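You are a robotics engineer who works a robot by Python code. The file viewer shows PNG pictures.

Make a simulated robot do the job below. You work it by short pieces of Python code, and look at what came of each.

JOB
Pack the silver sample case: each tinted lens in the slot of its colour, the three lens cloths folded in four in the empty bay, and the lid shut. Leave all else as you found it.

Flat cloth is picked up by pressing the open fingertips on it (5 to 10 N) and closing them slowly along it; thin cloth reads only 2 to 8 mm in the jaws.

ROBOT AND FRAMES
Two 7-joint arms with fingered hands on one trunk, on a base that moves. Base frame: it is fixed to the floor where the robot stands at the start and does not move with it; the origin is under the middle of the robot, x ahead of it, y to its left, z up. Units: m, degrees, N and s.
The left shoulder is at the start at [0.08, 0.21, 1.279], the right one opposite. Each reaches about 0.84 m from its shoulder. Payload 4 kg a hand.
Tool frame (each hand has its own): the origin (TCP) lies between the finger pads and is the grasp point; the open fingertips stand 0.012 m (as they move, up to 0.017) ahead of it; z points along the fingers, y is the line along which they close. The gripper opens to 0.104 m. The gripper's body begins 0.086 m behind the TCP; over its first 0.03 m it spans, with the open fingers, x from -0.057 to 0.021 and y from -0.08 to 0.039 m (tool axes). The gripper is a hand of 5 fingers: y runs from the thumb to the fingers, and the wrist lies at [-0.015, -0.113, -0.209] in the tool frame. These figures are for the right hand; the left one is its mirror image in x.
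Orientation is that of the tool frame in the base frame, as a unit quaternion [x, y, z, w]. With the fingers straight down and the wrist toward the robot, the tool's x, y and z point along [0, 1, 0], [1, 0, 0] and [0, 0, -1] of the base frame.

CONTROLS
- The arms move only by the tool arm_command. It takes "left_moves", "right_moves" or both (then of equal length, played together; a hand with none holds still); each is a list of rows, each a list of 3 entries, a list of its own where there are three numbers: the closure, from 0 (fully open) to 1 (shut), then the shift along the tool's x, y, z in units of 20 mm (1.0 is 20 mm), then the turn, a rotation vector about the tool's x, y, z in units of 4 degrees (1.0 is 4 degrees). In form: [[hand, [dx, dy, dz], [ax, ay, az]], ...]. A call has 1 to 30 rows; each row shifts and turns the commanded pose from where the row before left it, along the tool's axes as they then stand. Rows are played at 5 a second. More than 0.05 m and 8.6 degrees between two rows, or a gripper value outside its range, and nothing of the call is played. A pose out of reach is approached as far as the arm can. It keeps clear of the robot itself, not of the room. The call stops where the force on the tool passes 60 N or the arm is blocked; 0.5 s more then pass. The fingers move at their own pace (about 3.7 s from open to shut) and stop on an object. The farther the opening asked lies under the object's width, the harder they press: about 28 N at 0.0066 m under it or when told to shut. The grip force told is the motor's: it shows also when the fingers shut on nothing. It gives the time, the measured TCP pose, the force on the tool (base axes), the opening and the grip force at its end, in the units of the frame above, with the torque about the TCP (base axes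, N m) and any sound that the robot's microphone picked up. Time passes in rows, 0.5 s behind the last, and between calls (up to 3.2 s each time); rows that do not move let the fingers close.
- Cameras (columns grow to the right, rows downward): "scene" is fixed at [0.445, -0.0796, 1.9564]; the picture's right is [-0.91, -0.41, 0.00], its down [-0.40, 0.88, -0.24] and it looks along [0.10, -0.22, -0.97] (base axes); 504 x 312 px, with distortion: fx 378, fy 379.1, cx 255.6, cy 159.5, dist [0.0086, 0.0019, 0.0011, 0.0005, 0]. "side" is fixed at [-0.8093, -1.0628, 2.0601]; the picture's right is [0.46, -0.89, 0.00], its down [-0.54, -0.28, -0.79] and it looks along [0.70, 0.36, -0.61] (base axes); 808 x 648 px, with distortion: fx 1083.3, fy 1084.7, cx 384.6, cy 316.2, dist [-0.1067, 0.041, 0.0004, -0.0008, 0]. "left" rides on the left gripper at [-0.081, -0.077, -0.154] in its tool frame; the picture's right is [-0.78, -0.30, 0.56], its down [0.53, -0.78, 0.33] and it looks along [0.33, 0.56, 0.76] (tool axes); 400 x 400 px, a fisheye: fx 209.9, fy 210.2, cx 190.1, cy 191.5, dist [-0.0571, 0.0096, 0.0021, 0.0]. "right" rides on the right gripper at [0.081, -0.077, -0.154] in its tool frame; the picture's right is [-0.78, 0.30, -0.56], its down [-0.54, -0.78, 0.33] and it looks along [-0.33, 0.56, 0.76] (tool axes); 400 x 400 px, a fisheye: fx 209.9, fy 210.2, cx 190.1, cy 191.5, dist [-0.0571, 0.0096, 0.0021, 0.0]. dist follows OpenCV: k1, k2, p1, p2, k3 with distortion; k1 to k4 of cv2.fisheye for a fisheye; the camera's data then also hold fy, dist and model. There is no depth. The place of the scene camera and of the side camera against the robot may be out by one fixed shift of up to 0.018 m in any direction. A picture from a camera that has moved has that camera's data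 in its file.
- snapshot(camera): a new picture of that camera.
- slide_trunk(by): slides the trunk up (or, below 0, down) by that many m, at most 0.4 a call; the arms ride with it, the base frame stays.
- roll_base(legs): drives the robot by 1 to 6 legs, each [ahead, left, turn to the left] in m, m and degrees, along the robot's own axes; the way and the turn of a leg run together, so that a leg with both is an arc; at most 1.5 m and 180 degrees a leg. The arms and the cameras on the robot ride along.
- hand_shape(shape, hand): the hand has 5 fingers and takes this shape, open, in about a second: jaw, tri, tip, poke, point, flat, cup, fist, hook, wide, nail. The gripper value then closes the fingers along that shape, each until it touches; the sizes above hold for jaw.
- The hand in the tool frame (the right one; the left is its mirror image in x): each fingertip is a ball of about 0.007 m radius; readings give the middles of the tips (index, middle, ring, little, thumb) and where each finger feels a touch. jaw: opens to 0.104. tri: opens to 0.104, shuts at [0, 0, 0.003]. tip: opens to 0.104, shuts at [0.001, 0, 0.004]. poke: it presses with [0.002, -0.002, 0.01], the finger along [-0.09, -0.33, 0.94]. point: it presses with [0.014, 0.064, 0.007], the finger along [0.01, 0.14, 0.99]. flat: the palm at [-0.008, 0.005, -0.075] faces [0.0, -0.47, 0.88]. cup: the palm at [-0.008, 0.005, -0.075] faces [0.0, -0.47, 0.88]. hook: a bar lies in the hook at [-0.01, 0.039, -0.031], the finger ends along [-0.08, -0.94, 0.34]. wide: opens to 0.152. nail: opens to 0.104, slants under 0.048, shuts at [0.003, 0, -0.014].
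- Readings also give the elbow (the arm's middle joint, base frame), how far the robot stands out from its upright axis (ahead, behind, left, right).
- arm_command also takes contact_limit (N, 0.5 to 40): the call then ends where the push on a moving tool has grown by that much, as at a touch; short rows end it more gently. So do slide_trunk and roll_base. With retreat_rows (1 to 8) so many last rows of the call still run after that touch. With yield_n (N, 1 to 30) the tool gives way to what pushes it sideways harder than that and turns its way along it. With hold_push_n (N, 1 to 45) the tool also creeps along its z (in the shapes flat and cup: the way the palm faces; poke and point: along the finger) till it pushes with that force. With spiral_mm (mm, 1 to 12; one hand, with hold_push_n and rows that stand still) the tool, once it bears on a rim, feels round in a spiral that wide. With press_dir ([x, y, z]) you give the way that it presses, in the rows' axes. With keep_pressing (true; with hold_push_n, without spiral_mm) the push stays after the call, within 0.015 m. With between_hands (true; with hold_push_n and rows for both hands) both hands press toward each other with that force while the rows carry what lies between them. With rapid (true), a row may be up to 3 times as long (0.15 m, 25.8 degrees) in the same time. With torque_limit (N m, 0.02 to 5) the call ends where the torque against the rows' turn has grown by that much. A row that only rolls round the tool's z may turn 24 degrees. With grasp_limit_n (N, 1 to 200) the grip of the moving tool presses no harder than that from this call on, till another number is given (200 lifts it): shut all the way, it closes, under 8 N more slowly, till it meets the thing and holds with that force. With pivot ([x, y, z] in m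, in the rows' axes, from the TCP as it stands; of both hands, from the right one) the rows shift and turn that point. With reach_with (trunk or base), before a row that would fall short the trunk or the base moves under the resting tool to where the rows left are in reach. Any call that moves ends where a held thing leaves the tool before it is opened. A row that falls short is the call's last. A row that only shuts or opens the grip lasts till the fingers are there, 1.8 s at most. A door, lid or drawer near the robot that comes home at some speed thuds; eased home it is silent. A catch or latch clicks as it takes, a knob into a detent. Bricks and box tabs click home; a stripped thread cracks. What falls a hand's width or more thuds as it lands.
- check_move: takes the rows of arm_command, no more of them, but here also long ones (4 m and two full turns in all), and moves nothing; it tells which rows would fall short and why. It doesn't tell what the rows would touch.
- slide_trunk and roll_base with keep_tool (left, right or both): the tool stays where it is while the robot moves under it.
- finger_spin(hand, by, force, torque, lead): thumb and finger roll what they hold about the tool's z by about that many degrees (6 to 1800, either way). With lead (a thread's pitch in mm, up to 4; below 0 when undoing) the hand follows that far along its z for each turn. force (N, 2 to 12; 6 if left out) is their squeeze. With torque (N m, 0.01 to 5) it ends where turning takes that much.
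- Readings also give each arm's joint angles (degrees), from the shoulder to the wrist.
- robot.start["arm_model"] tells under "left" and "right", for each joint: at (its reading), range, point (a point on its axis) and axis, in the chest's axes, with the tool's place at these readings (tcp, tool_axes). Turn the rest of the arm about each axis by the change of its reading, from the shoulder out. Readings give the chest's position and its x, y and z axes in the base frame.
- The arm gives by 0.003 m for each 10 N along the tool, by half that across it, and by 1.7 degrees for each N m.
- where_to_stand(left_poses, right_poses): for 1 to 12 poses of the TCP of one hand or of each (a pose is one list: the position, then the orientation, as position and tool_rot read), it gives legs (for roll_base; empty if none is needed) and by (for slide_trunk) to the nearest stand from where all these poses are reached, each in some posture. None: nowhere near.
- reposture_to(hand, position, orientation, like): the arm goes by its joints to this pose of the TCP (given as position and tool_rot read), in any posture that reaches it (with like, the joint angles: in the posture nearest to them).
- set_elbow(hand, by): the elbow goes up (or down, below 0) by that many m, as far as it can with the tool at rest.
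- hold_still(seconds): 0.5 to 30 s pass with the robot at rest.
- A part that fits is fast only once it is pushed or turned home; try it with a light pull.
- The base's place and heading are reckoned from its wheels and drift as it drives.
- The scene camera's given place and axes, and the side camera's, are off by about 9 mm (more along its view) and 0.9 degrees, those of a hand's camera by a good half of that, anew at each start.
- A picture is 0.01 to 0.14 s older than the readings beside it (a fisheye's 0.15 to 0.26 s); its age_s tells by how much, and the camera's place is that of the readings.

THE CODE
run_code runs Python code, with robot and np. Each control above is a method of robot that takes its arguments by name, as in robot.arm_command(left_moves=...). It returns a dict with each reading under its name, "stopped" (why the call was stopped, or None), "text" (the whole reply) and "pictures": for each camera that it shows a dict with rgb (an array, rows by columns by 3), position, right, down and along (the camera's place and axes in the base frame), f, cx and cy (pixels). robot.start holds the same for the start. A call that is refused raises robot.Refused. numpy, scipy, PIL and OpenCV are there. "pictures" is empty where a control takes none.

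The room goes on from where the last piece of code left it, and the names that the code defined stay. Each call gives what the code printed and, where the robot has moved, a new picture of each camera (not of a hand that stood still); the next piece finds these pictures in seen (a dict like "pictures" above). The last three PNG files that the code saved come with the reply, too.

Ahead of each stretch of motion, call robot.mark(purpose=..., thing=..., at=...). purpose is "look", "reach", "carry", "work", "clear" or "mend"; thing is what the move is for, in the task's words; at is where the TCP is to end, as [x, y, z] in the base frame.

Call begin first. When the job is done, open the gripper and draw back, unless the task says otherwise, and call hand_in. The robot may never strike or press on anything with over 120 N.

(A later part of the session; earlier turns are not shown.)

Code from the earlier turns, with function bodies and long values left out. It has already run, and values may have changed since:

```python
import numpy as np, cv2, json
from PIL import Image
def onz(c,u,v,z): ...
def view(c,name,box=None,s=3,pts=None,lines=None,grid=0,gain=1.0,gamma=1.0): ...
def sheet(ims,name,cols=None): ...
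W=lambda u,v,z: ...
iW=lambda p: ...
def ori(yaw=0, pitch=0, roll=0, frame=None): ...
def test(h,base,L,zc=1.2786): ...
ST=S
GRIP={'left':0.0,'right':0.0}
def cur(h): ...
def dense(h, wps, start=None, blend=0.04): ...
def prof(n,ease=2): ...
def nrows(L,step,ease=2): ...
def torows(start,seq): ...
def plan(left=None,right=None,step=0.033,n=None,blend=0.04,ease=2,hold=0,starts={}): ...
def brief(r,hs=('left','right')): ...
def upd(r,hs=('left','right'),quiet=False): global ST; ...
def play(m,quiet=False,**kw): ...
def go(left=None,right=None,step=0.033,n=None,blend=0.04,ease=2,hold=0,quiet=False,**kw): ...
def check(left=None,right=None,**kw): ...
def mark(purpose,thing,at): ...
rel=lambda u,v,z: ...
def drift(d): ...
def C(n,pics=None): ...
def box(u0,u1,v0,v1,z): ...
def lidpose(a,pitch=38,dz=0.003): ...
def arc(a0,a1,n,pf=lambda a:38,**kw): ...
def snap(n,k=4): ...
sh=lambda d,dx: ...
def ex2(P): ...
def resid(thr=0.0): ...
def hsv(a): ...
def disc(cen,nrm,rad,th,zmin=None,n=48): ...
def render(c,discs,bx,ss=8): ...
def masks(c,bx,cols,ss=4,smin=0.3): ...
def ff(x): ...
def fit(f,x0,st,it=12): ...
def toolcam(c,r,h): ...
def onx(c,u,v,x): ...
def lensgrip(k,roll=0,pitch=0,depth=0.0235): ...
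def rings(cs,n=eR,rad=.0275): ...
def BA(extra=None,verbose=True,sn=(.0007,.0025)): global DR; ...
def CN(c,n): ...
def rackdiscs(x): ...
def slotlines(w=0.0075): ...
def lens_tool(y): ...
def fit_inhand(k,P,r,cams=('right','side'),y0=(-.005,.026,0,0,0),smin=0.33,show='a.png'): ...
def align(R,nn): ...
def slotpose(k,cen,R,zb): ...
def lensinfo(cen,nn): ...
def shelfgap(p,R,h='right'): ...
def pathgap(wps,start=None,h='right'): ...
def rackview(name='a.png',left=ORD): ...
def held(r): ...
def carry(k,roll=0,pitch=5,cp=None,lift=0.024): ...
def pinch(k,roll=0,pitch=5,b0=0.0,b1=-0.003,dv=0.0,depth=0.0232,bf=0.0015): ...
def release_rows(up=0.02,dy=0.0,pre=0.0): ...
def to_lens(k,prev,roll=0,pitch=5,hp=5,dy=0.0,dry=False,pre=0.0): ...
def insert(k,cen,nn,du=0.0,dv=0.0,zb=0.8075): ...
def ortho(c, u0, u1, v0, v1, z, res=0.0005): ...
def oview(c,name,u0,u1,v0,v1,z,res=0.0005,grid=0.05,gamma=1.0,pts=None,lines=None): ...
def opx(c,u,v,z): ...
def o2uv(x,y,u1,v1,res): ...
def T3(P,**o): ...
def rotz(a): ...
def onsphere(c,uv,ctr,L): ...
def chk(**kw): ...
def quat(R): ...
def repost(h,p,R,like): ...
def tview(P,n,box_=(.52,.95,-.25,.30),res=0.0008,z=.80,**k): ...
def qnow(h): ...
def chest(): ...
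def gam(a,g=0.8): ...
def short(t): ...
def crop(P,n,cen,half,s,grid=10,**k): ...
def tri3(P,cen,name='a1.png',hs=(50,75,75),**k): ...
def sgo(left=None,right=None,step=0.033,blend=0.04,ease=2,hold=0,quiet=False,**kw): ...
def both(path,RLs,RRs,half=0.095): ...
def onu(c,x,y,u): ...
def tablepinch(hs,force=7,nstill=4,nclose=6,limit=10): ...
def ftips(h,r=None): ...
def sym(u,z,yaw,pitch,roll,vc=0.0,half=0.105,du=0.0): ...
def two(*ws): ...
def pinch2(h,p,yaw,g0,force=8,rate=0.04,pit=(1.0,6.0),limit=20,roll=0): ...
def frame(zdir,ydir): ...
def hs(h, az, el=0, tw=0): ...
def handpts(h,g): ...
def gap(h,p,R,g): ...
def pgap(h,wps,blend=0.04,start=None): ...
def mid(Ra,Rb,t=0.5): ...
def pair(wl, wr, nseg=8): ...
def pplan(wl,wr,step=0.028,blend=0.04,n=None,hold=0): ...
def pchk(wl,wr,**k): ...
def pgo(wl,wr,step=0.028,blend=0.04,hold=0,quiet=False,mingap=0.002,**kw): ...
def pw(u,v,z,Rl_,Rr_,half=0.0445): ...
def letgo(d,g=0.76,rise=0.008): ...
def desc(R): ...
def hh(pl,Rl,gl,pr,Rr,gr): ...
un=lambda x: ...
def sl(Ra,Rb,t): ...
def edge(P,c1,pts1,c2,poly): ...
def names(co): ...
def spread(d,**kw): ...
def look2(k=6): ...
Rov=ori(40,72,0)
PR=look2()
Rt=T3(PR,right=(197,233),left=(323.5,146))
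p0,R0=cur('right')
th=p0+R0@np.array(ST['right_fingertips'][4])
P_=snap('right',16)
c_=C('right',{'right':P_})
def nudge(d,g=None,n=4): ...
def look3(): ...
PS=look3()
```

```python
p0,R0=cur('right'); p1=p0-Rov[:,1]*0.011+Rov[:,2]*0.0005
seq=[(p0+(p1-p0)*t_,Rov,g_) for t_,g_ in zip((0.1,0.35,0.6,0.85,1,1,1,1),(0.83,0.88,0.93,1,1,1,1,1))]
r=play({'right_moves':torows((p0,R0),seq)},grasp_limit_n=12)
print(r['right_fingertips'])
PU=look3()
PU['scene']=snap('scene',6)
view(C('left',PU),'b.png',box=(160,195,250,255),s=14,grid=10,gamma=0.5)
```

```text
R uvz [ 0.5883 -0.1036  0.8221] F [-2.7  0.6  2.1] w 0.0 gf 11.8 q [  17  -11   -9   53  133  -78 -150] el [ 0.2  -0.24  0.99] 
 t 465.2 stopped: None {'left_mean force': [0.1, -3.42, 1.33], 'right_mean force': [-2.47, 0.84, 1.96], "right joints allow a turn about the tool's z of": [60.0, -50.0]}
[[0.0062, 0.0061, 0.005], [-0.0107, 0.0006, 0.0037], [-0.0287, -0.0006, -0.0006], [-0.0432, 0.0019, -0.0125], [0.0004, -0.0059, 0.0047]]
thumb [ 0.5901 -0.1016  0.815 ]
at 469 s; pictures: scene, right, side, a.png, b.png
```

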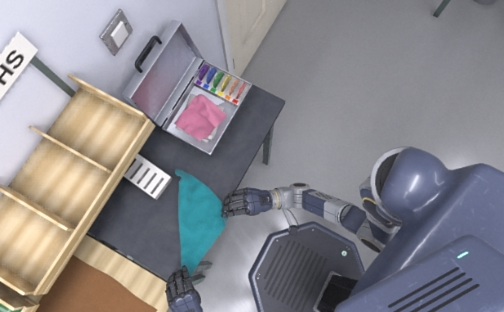

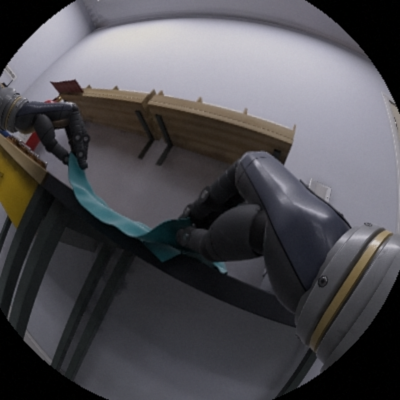

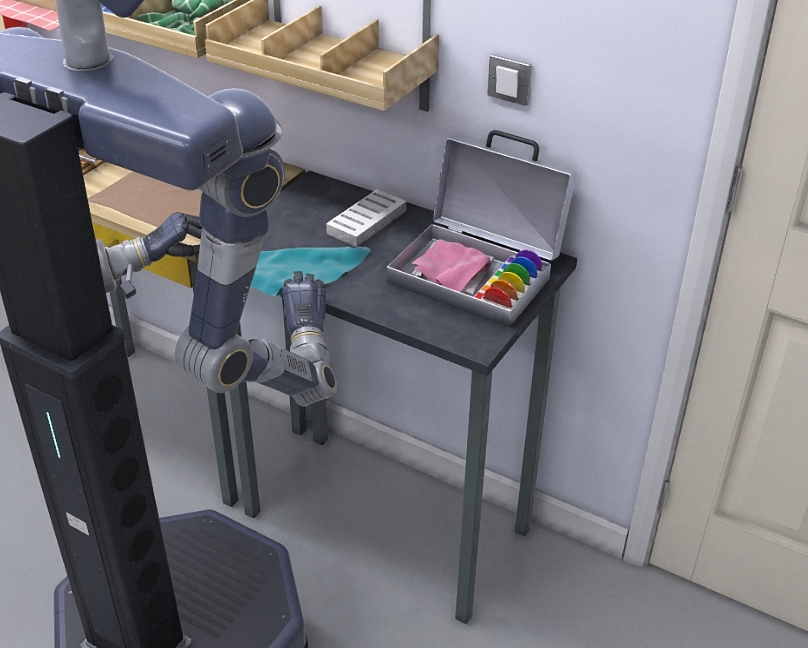

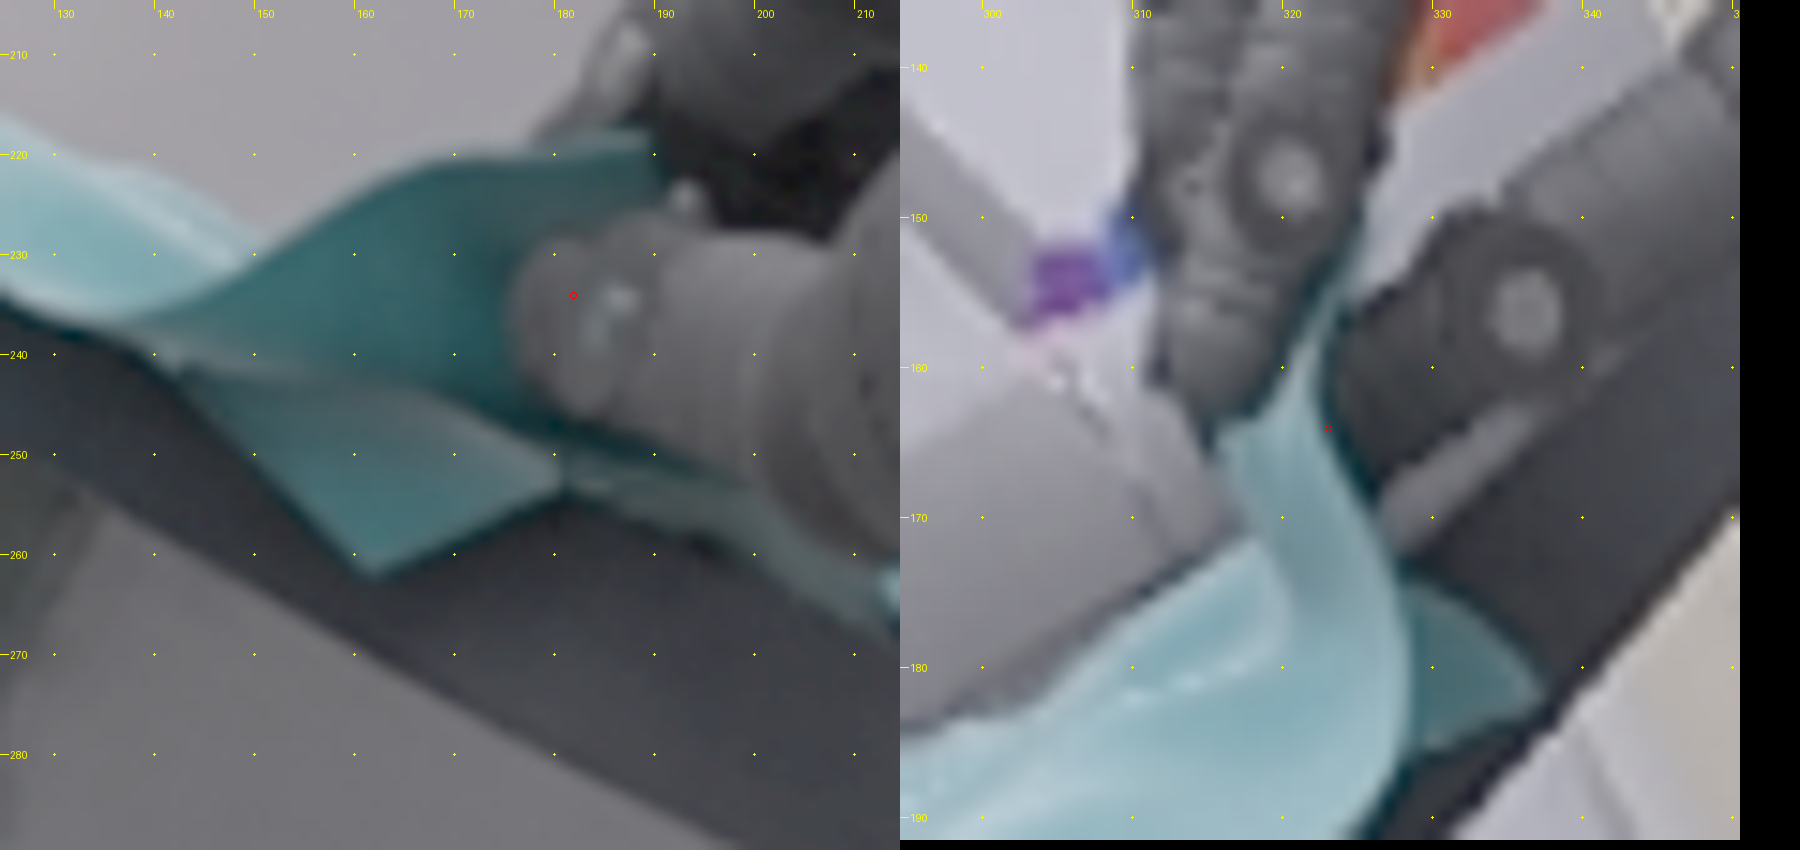

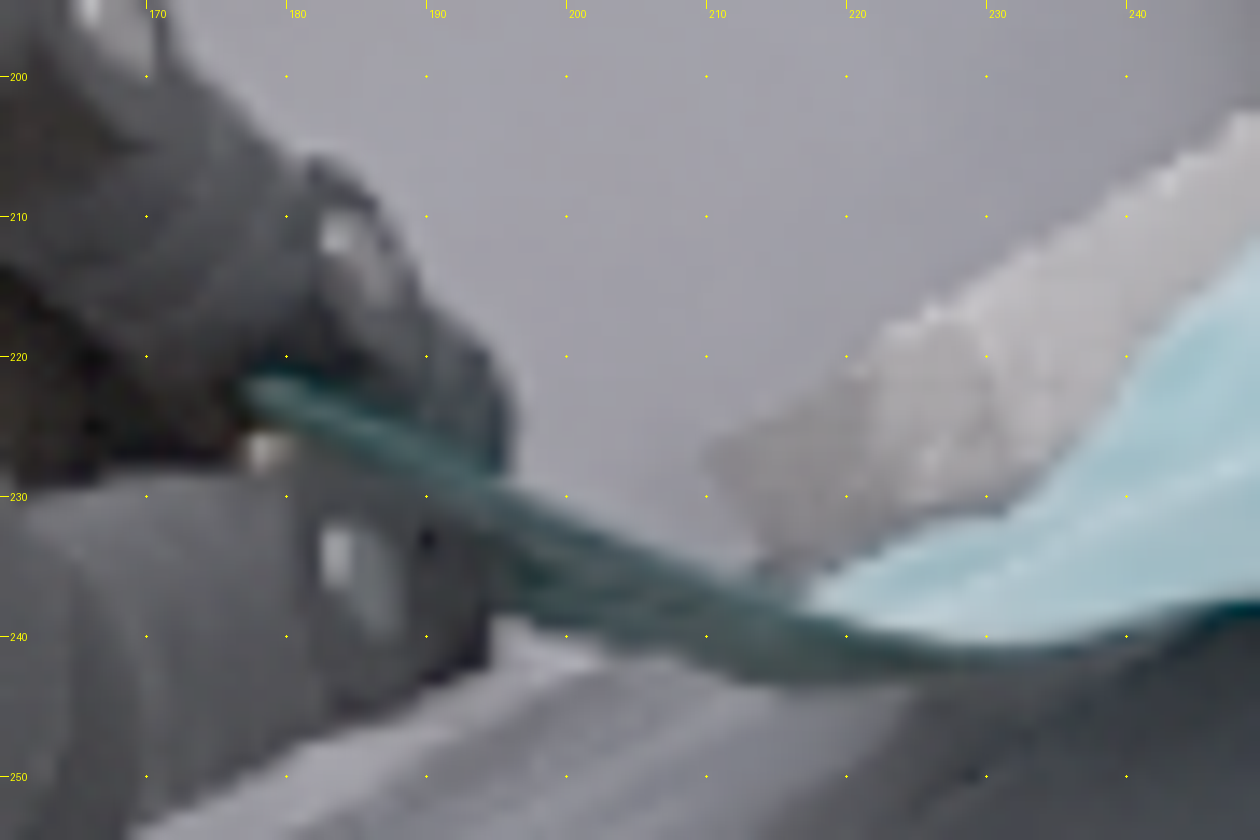

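```python
wl=[(W(0.592,0.10,0.89),ori(-37,60,-3)),(W(0.565,0.103,0.97),ori(-32,45,-7)),(W(0.553,0.105,1.05),ori(-27,32,-10))]
wr=[(W(0.582,-0.104,0.885),ori(37,62,3)),(W(0.565,-0.105,0.97),ori(32,46,9)),(W(0.553,-0.105,1.05),ori(27,32,14))]
print(pchk(wl,wr,step=0.024))
mark('work','teal lens cloth',W(0.553,0,1.05))
r=pgo(wl,wr,step=0.024,hold=2)
PV={n_:snap(n_,4) for n_ in ['scene','side','left','right']}
sheet([view(C('right',PV),None,s=2.2,gamma=0.7),view(C('left',PV),None,s=2.2,gamma=0.8)],'a.png')
```

```text
('every row is in reach', (12, np.float64(0.201), np.float64(0.21), (0.0256, 'table', 17), (0.0193, 'table', 16)))
L uvz [0.5522 0.1056 1.0496] F [-1.5 -2.8 -1.7] w 0.0 gf 11.8 q [ 80 -23 -35 136  58 -98 -56] el [0.24 0.03 1.01] 
R uvz [ 0.5511 -0.1051  1.0497] F [-1.4  1.9  0. ] w 0.0 gf 12.1 q [  2 -24  -4 139  42 -58 -30] el [ 0.14 -0.26  1.01] 
 t 476.2 stopped: None {'left_mean force': [-1.3, -2.93, -2.01], 'right_mean force': [-1.17, 2.11, 0.08], "left joints allow a turn about the tool's z of": [250.0, -20.0], "right joints allow a turn about the tool's z of": [50.0, -310.0]}
at 479 s; pictures: scene, right, left, side, a.png
```

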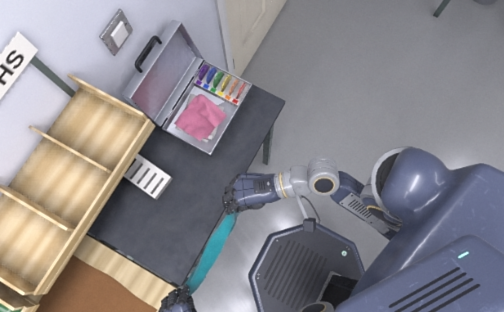

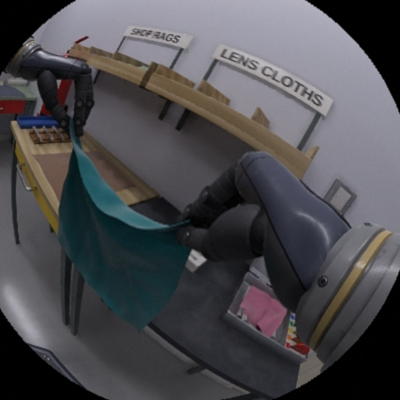

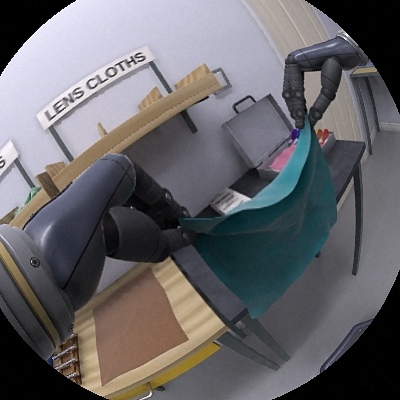

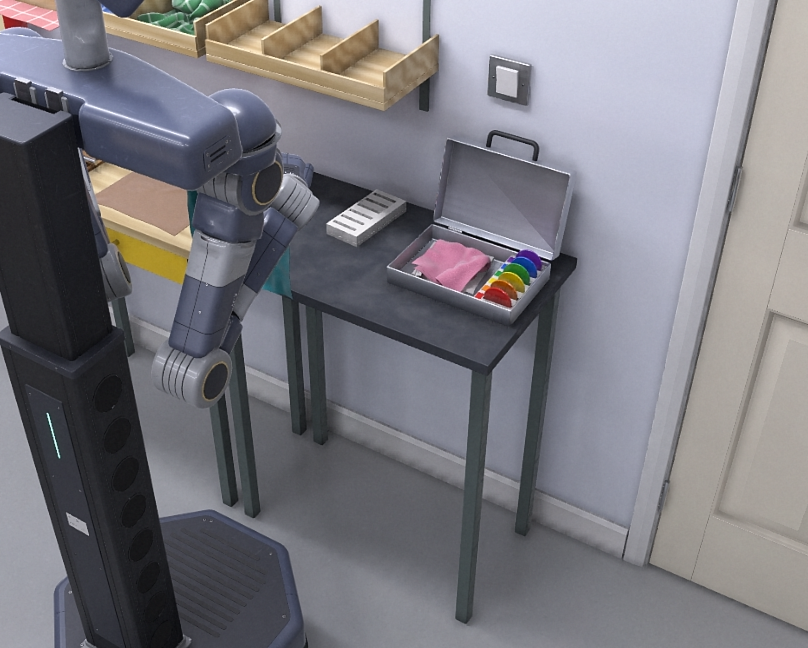

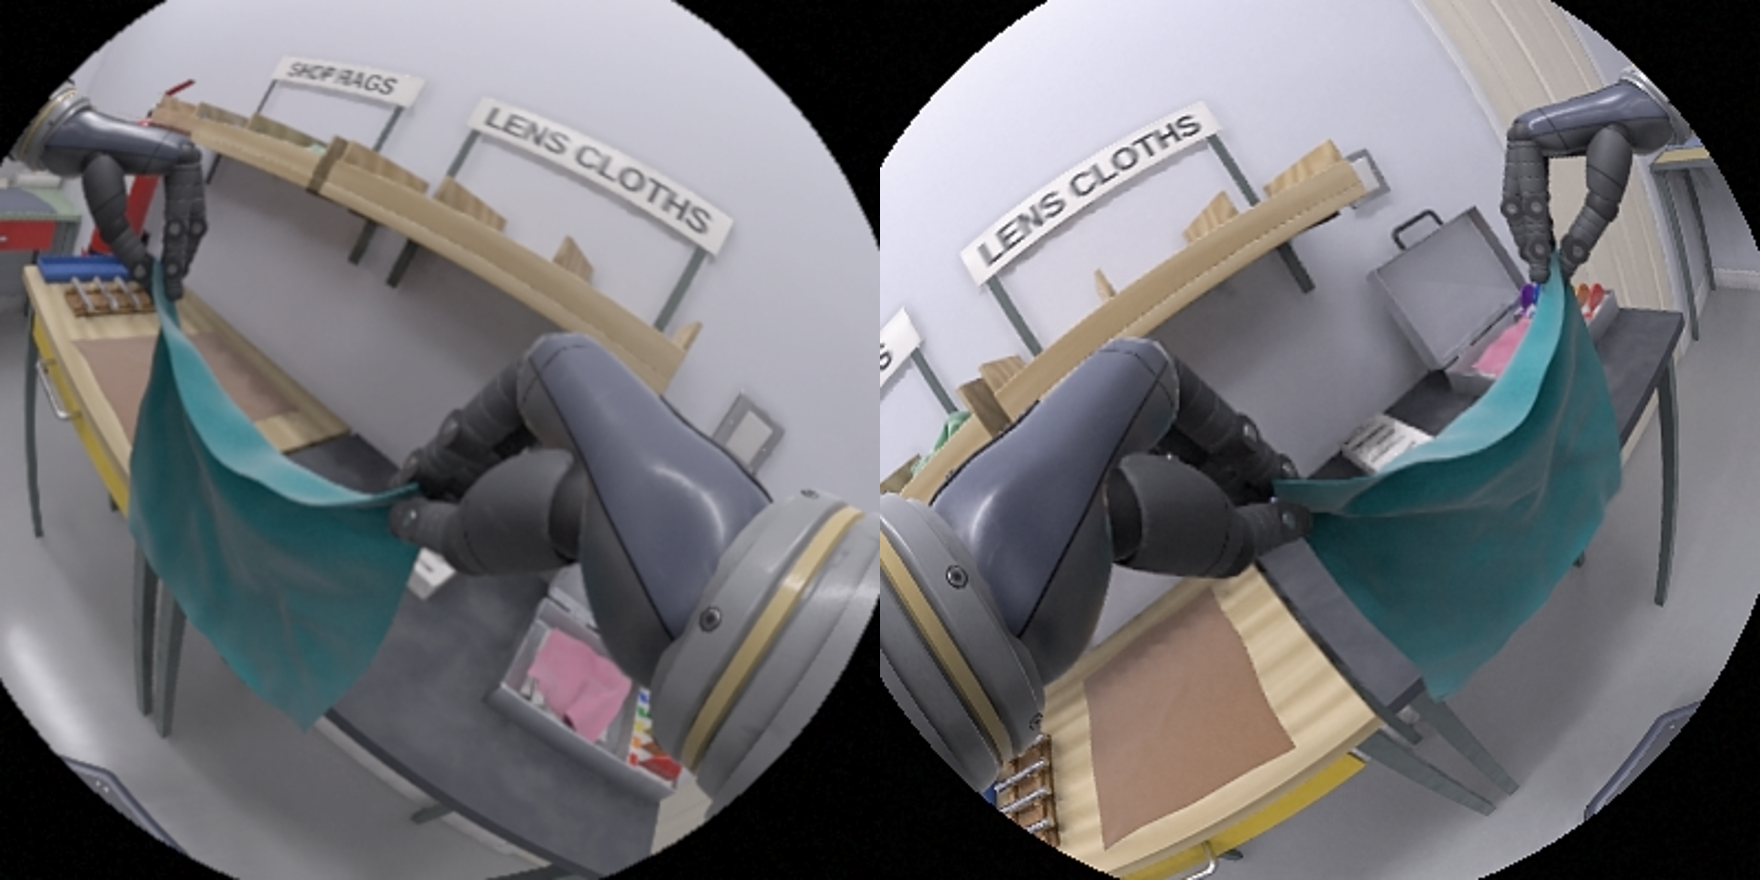

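```python
def both(u,z,yaw,pitch,roll,half=0.109,vc=0.0): return (W(u,vc+half,z),ori(-yaw,pitch,-roll)),(W(u,vc-half,z),ori(yaw,pitch,roll))
D=[both(0.562,0.95,25,26,15),both(0.585,0.885,23,20,18),both(0.65,0.862,20,14,22),both(0.76,0.862,18,10,24),both(0.81,0.885,18,12,24)]
FB=[both(0.775,0.905,24,28,17),both(0.72,0.905,30,44,10),both(0.66,0.872,36,58,4),both(0.628,0.826,40,66,0)]
print(pchk([x[0] for x in D],[x[1] for x in D],step=0.024))
print(pchk([x[0] for x in D+FB],[x[1] for x in D+FB],step=0.024))
```

```text
('every row is in reach', (19, np.float64(0.2113), np.float64(0.218), (0.0475, 'table', 8), (0.0265, 'rack', 8)))
('every row is in reach', (31, np.float64(0.2113), np.float64(0.218), (0.0062, 'table', 17), (0.0062, 'table', 17)))
at 482 s; pictures: scene, side
```

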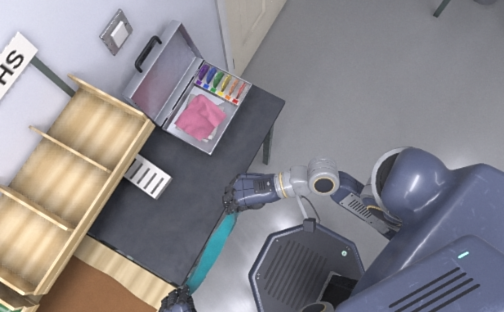

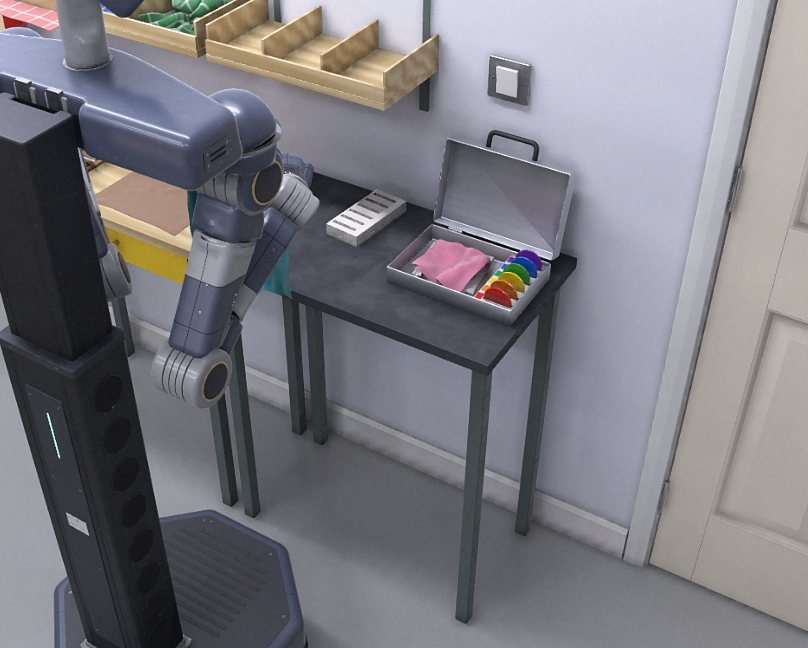

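```python
mark('work','teal lens cloth',W(0.81,0,0.885))
r=pgo([x[0] for x in D],[x[1] for x in D],step=0.022)
PW={n_:snap(n_,3) for n_ in ['scene','side','left','right']}
sheet([view(C('right',PW),None,s=2.2,gamma=0.7),view(C('left',PW),None,s=2.2,gamma=0.8)],'a.png')
sheet([tview(PW,n_,box_=(.54,.9,-.2,.2),res=0.00065) for n_ in ('scene','left','right')],'b.png')
```

```text
L uvz [0.8094 0.1101 0.8835] F [-1.1 -2.9 -0.8] w 0.0 gf 12.1 q [ 41  38 -54  63  70 -48 -24] el [0.4  0.29 1.04] 
R uvz [ 0.8099 -0.109   0.8849] F [-2.  -0.9  0.4] w 0.0 gf 12.2 q [  1  28  -4  66  41 -54 -21] el [ 0.4  -0.27  1.  ] 
 t 487.3 stopped: None {"left joints allow a turn about the tool's z of": [60.0, -140.0], "right joints allow a turn about the tool's z of": [130.0, -70.0]}
at 489 s; pictures: scene, right, left, side, a.png, b.png
```

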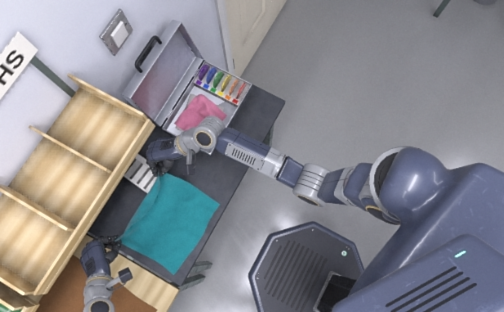

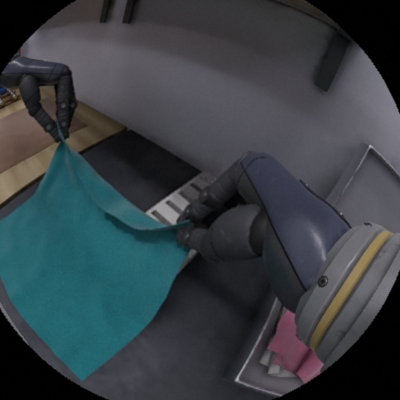

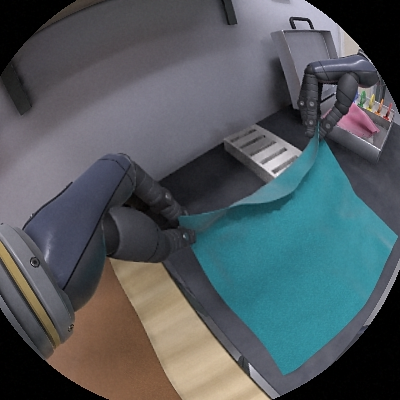

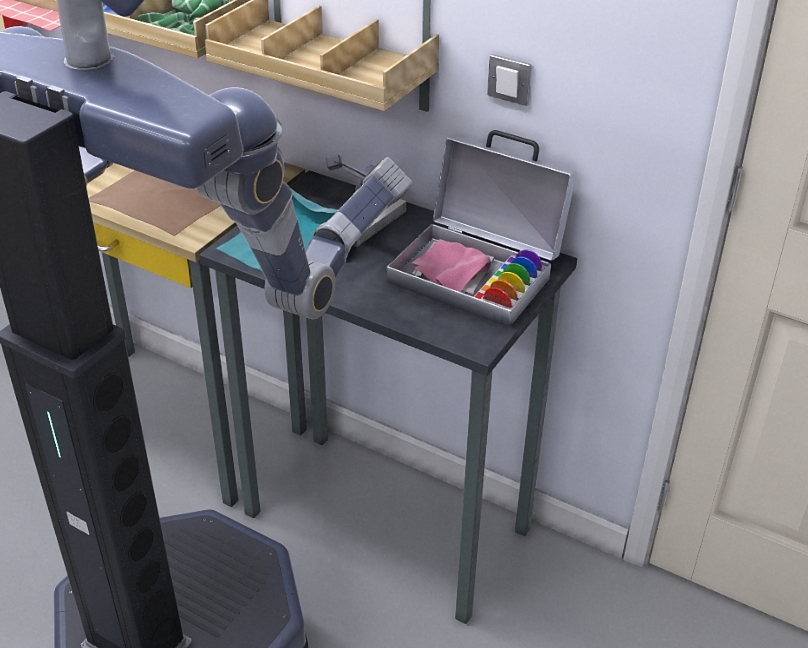

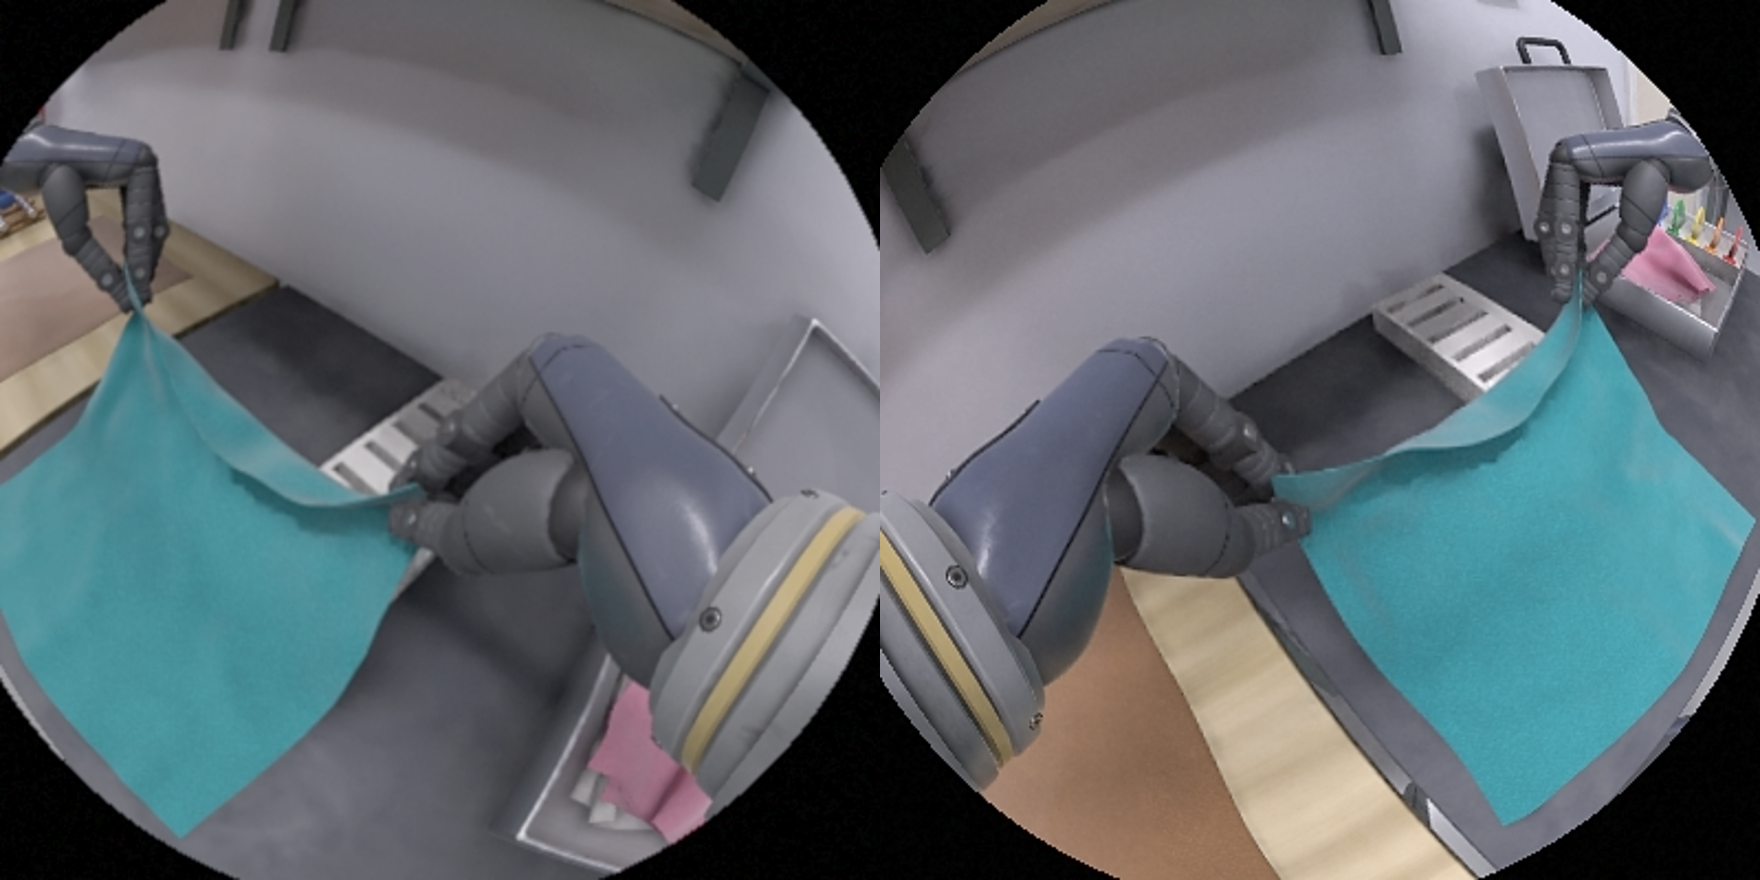

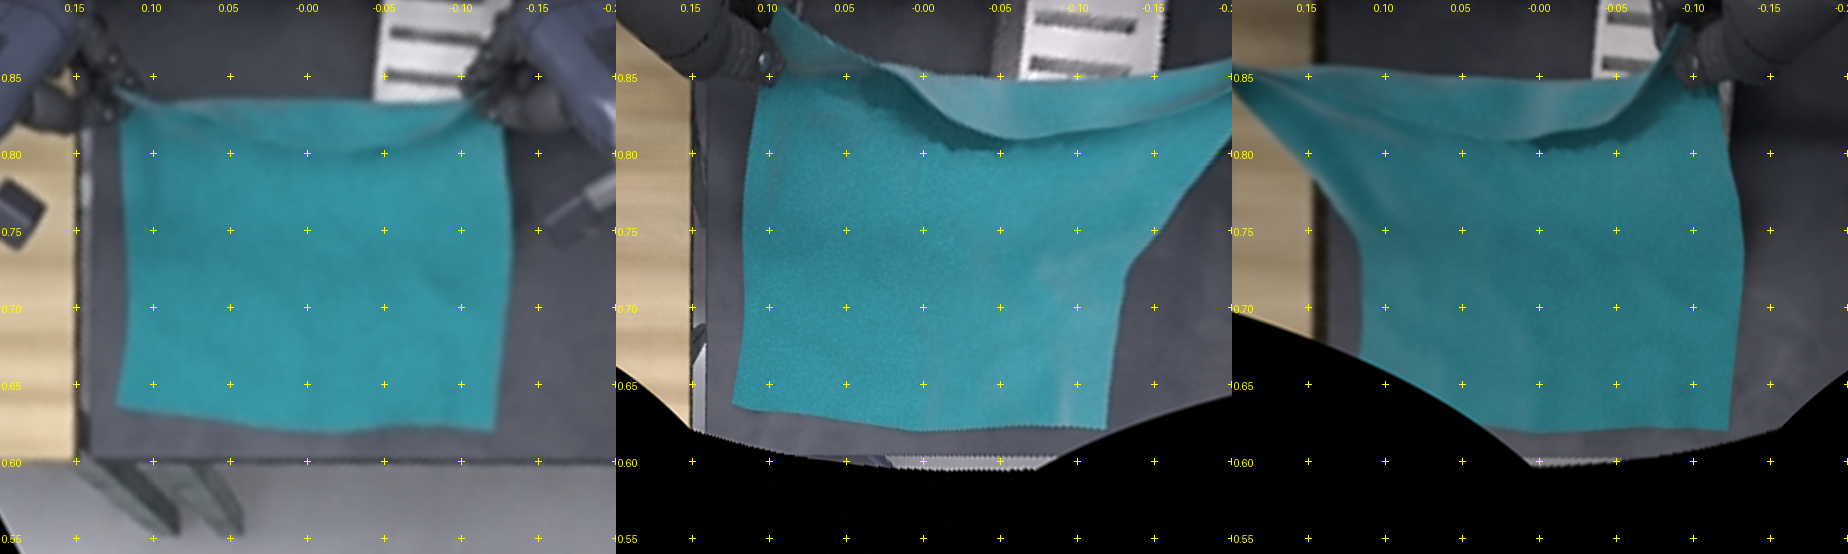

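```python
def both2(u,z,yaw,pitch,roll,du,half=0.111): return (W(u+du,half+0.001,z),ori(-yaw,pitch,-roll)),(W(u-du,-half+0.001,z),ori(yaw,pitch,roll))
FB=[both2(0.78,0.905,23,25,18,0.002),both2(0.73,0.908,29,40,11,0.005),both2(0.672,0.878,35,52,5,0.007),both2(0.643,0.845,39,57,1,0.008),both2(0.641,0.825,40,58,0,0.008)]
print(pchk([x[0] for x in FB],[x[1] for x in FB],step=0.018,blend=0.03))
mark('work','teal lens cloth',W(0.641,0,0.825))
r=pgo([x[0] for x in FB],[x[1] for x in FB],step=0.018,blend=0.03)
PX={n_:snap(n_,3) for n_ in ['scene','side','left','right']}
sheet([view(C('right',PX),None,box=(20,100,260,320),s=3.6,gamma=0.7),view(C('left',PX),None,box=(140,80,380,300),s=3.6,gamma=0.8)],'a.png')
sheet([tview(PX,'scene',box_=(.54,.86,-.2,.2),res=0.0005),crop(PX,'side',W(0.68,0,0.81),70,4.5)],'b.png')
```

```text
('every row is in reach', (17, np.float64(0.2193), np.float64(0.2226), (0.0089, 'table', 17), (0.0089, 'table', 17)))
L uvz [0.6482 0.1112 0.8254] F [-2.  -2.2  0.9] w 0.0 gf 12.2 q [  76   -4  -41   62   99  -79 -123] el [0.25 0.13 0.98] 
R uvz [ 0.633  -0.11    0.8242] F [-1.5  1.   1.1] w 0.0 gf 11.8 q [  12  -11   -5   67  122  -58 -136] el [ 0.2  -0.25  0.99] 
 t 496.7 stopped: None {"left joints allow a turn about the tool's z of": [90.0, -180.0], "right joints allow a turn about the tool's z of": [60.0, -100.0]}
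at 497 s; pictures: scene, right, left, side, a.png, b.png
```

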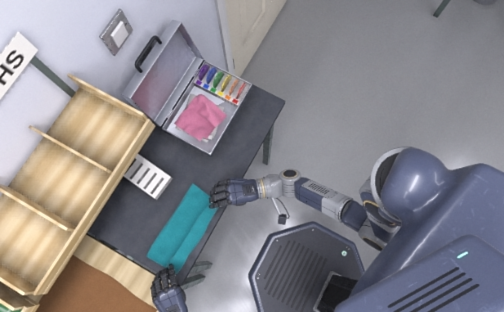

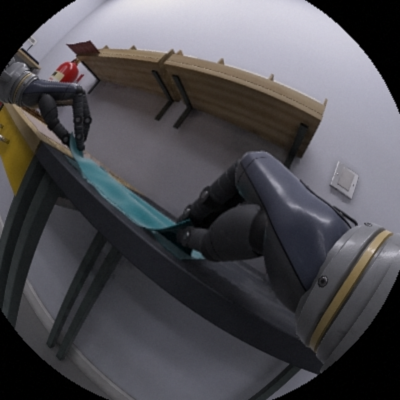

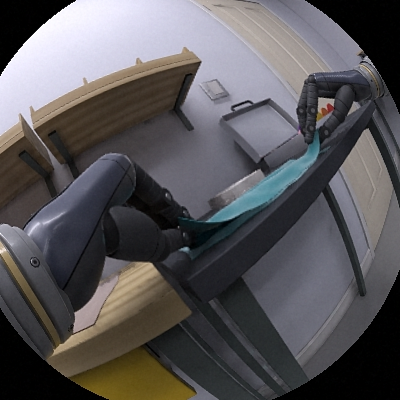

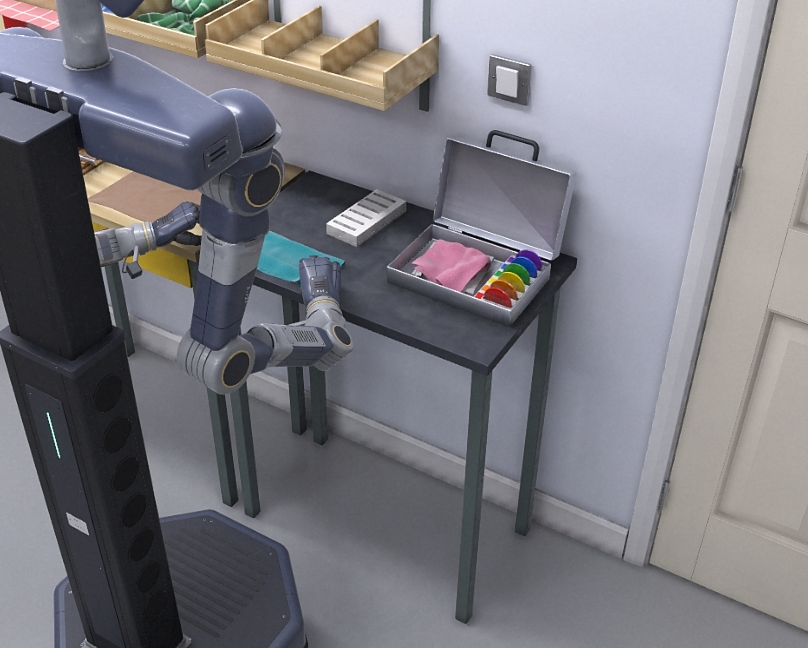

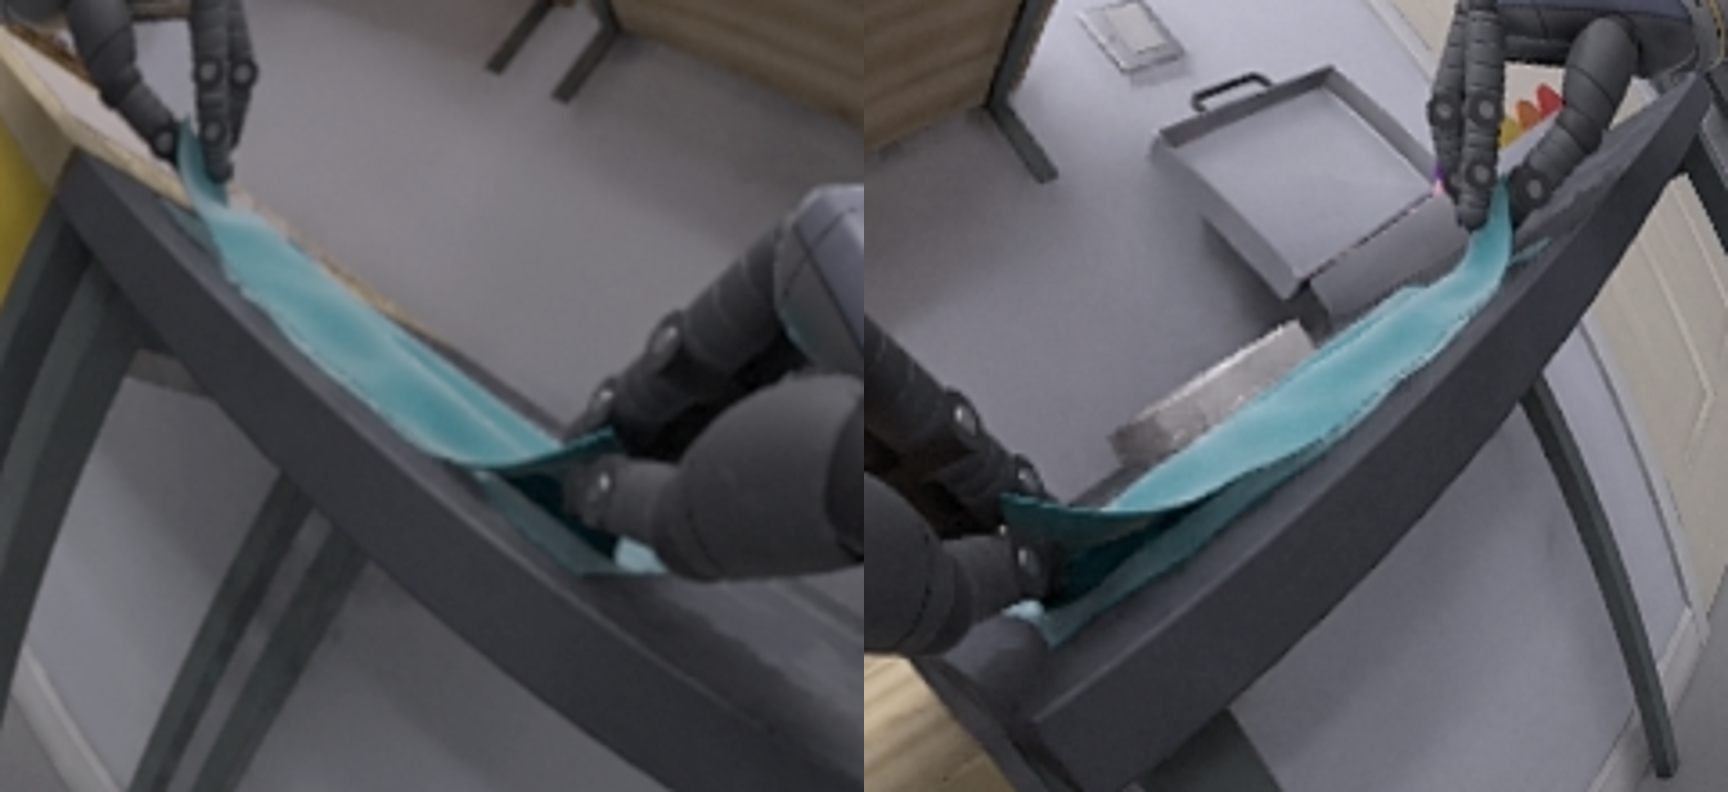

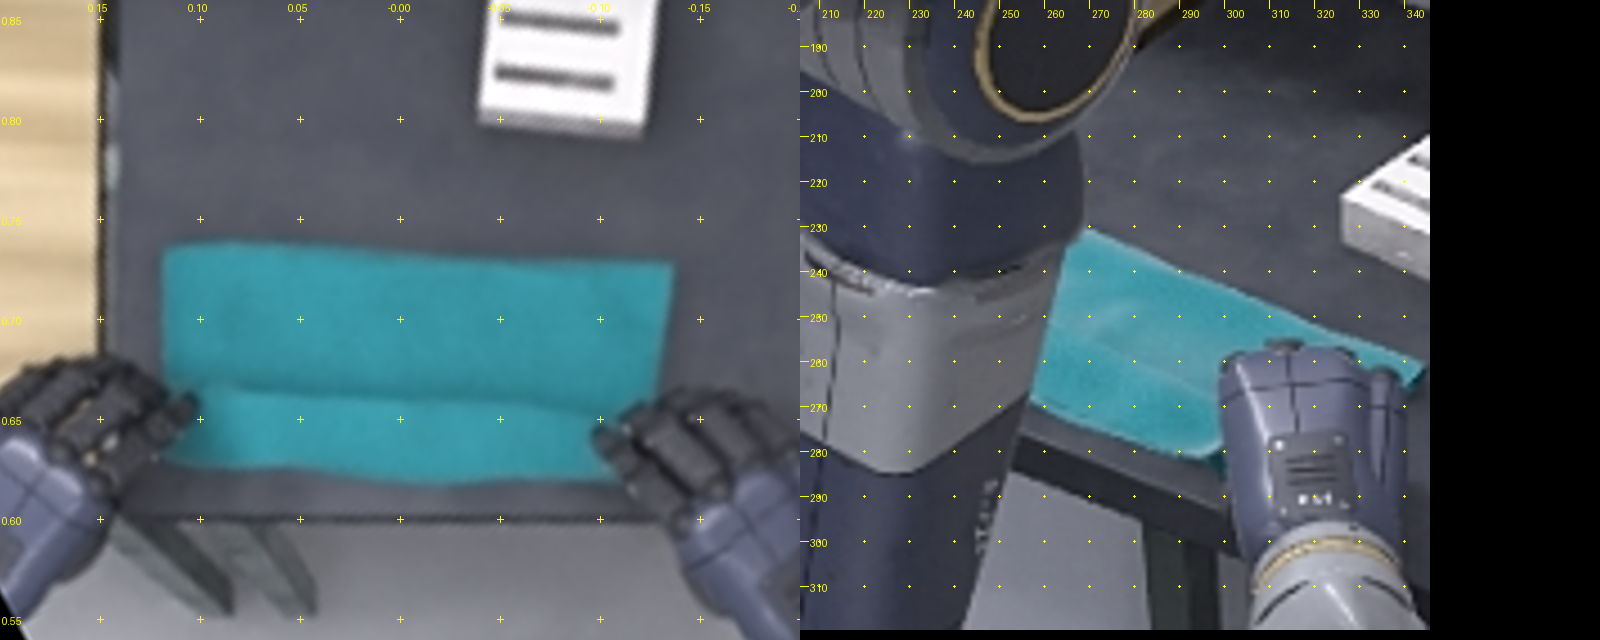

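```python
PY={n_:snap(n_,12) for n_ in ['scene','side','left','right']}
sheet([view(C('right',PY),None,box=(65,135,205,265),s=6.5,gamma=0.8,grid=10),view(C('left',PY),None,box=(175,125,330,260),s=6.2,gamma=0.9,grid=10)],'a.png')
im=tview(PY,'scene',box_=(.59,.77,-.16,.15),res=0.00025); im=Image.fromarray(np.clip((np.array(im).astype(float)-60)*1.9,0,255).astype(np.uint8)); im.save('b.png')
view(C('side',PY),'c.png',box=(250,220,350,295),s=12,grid=10)
```

```text
at 497 s; pictures: a.png, b.png, c.png
```

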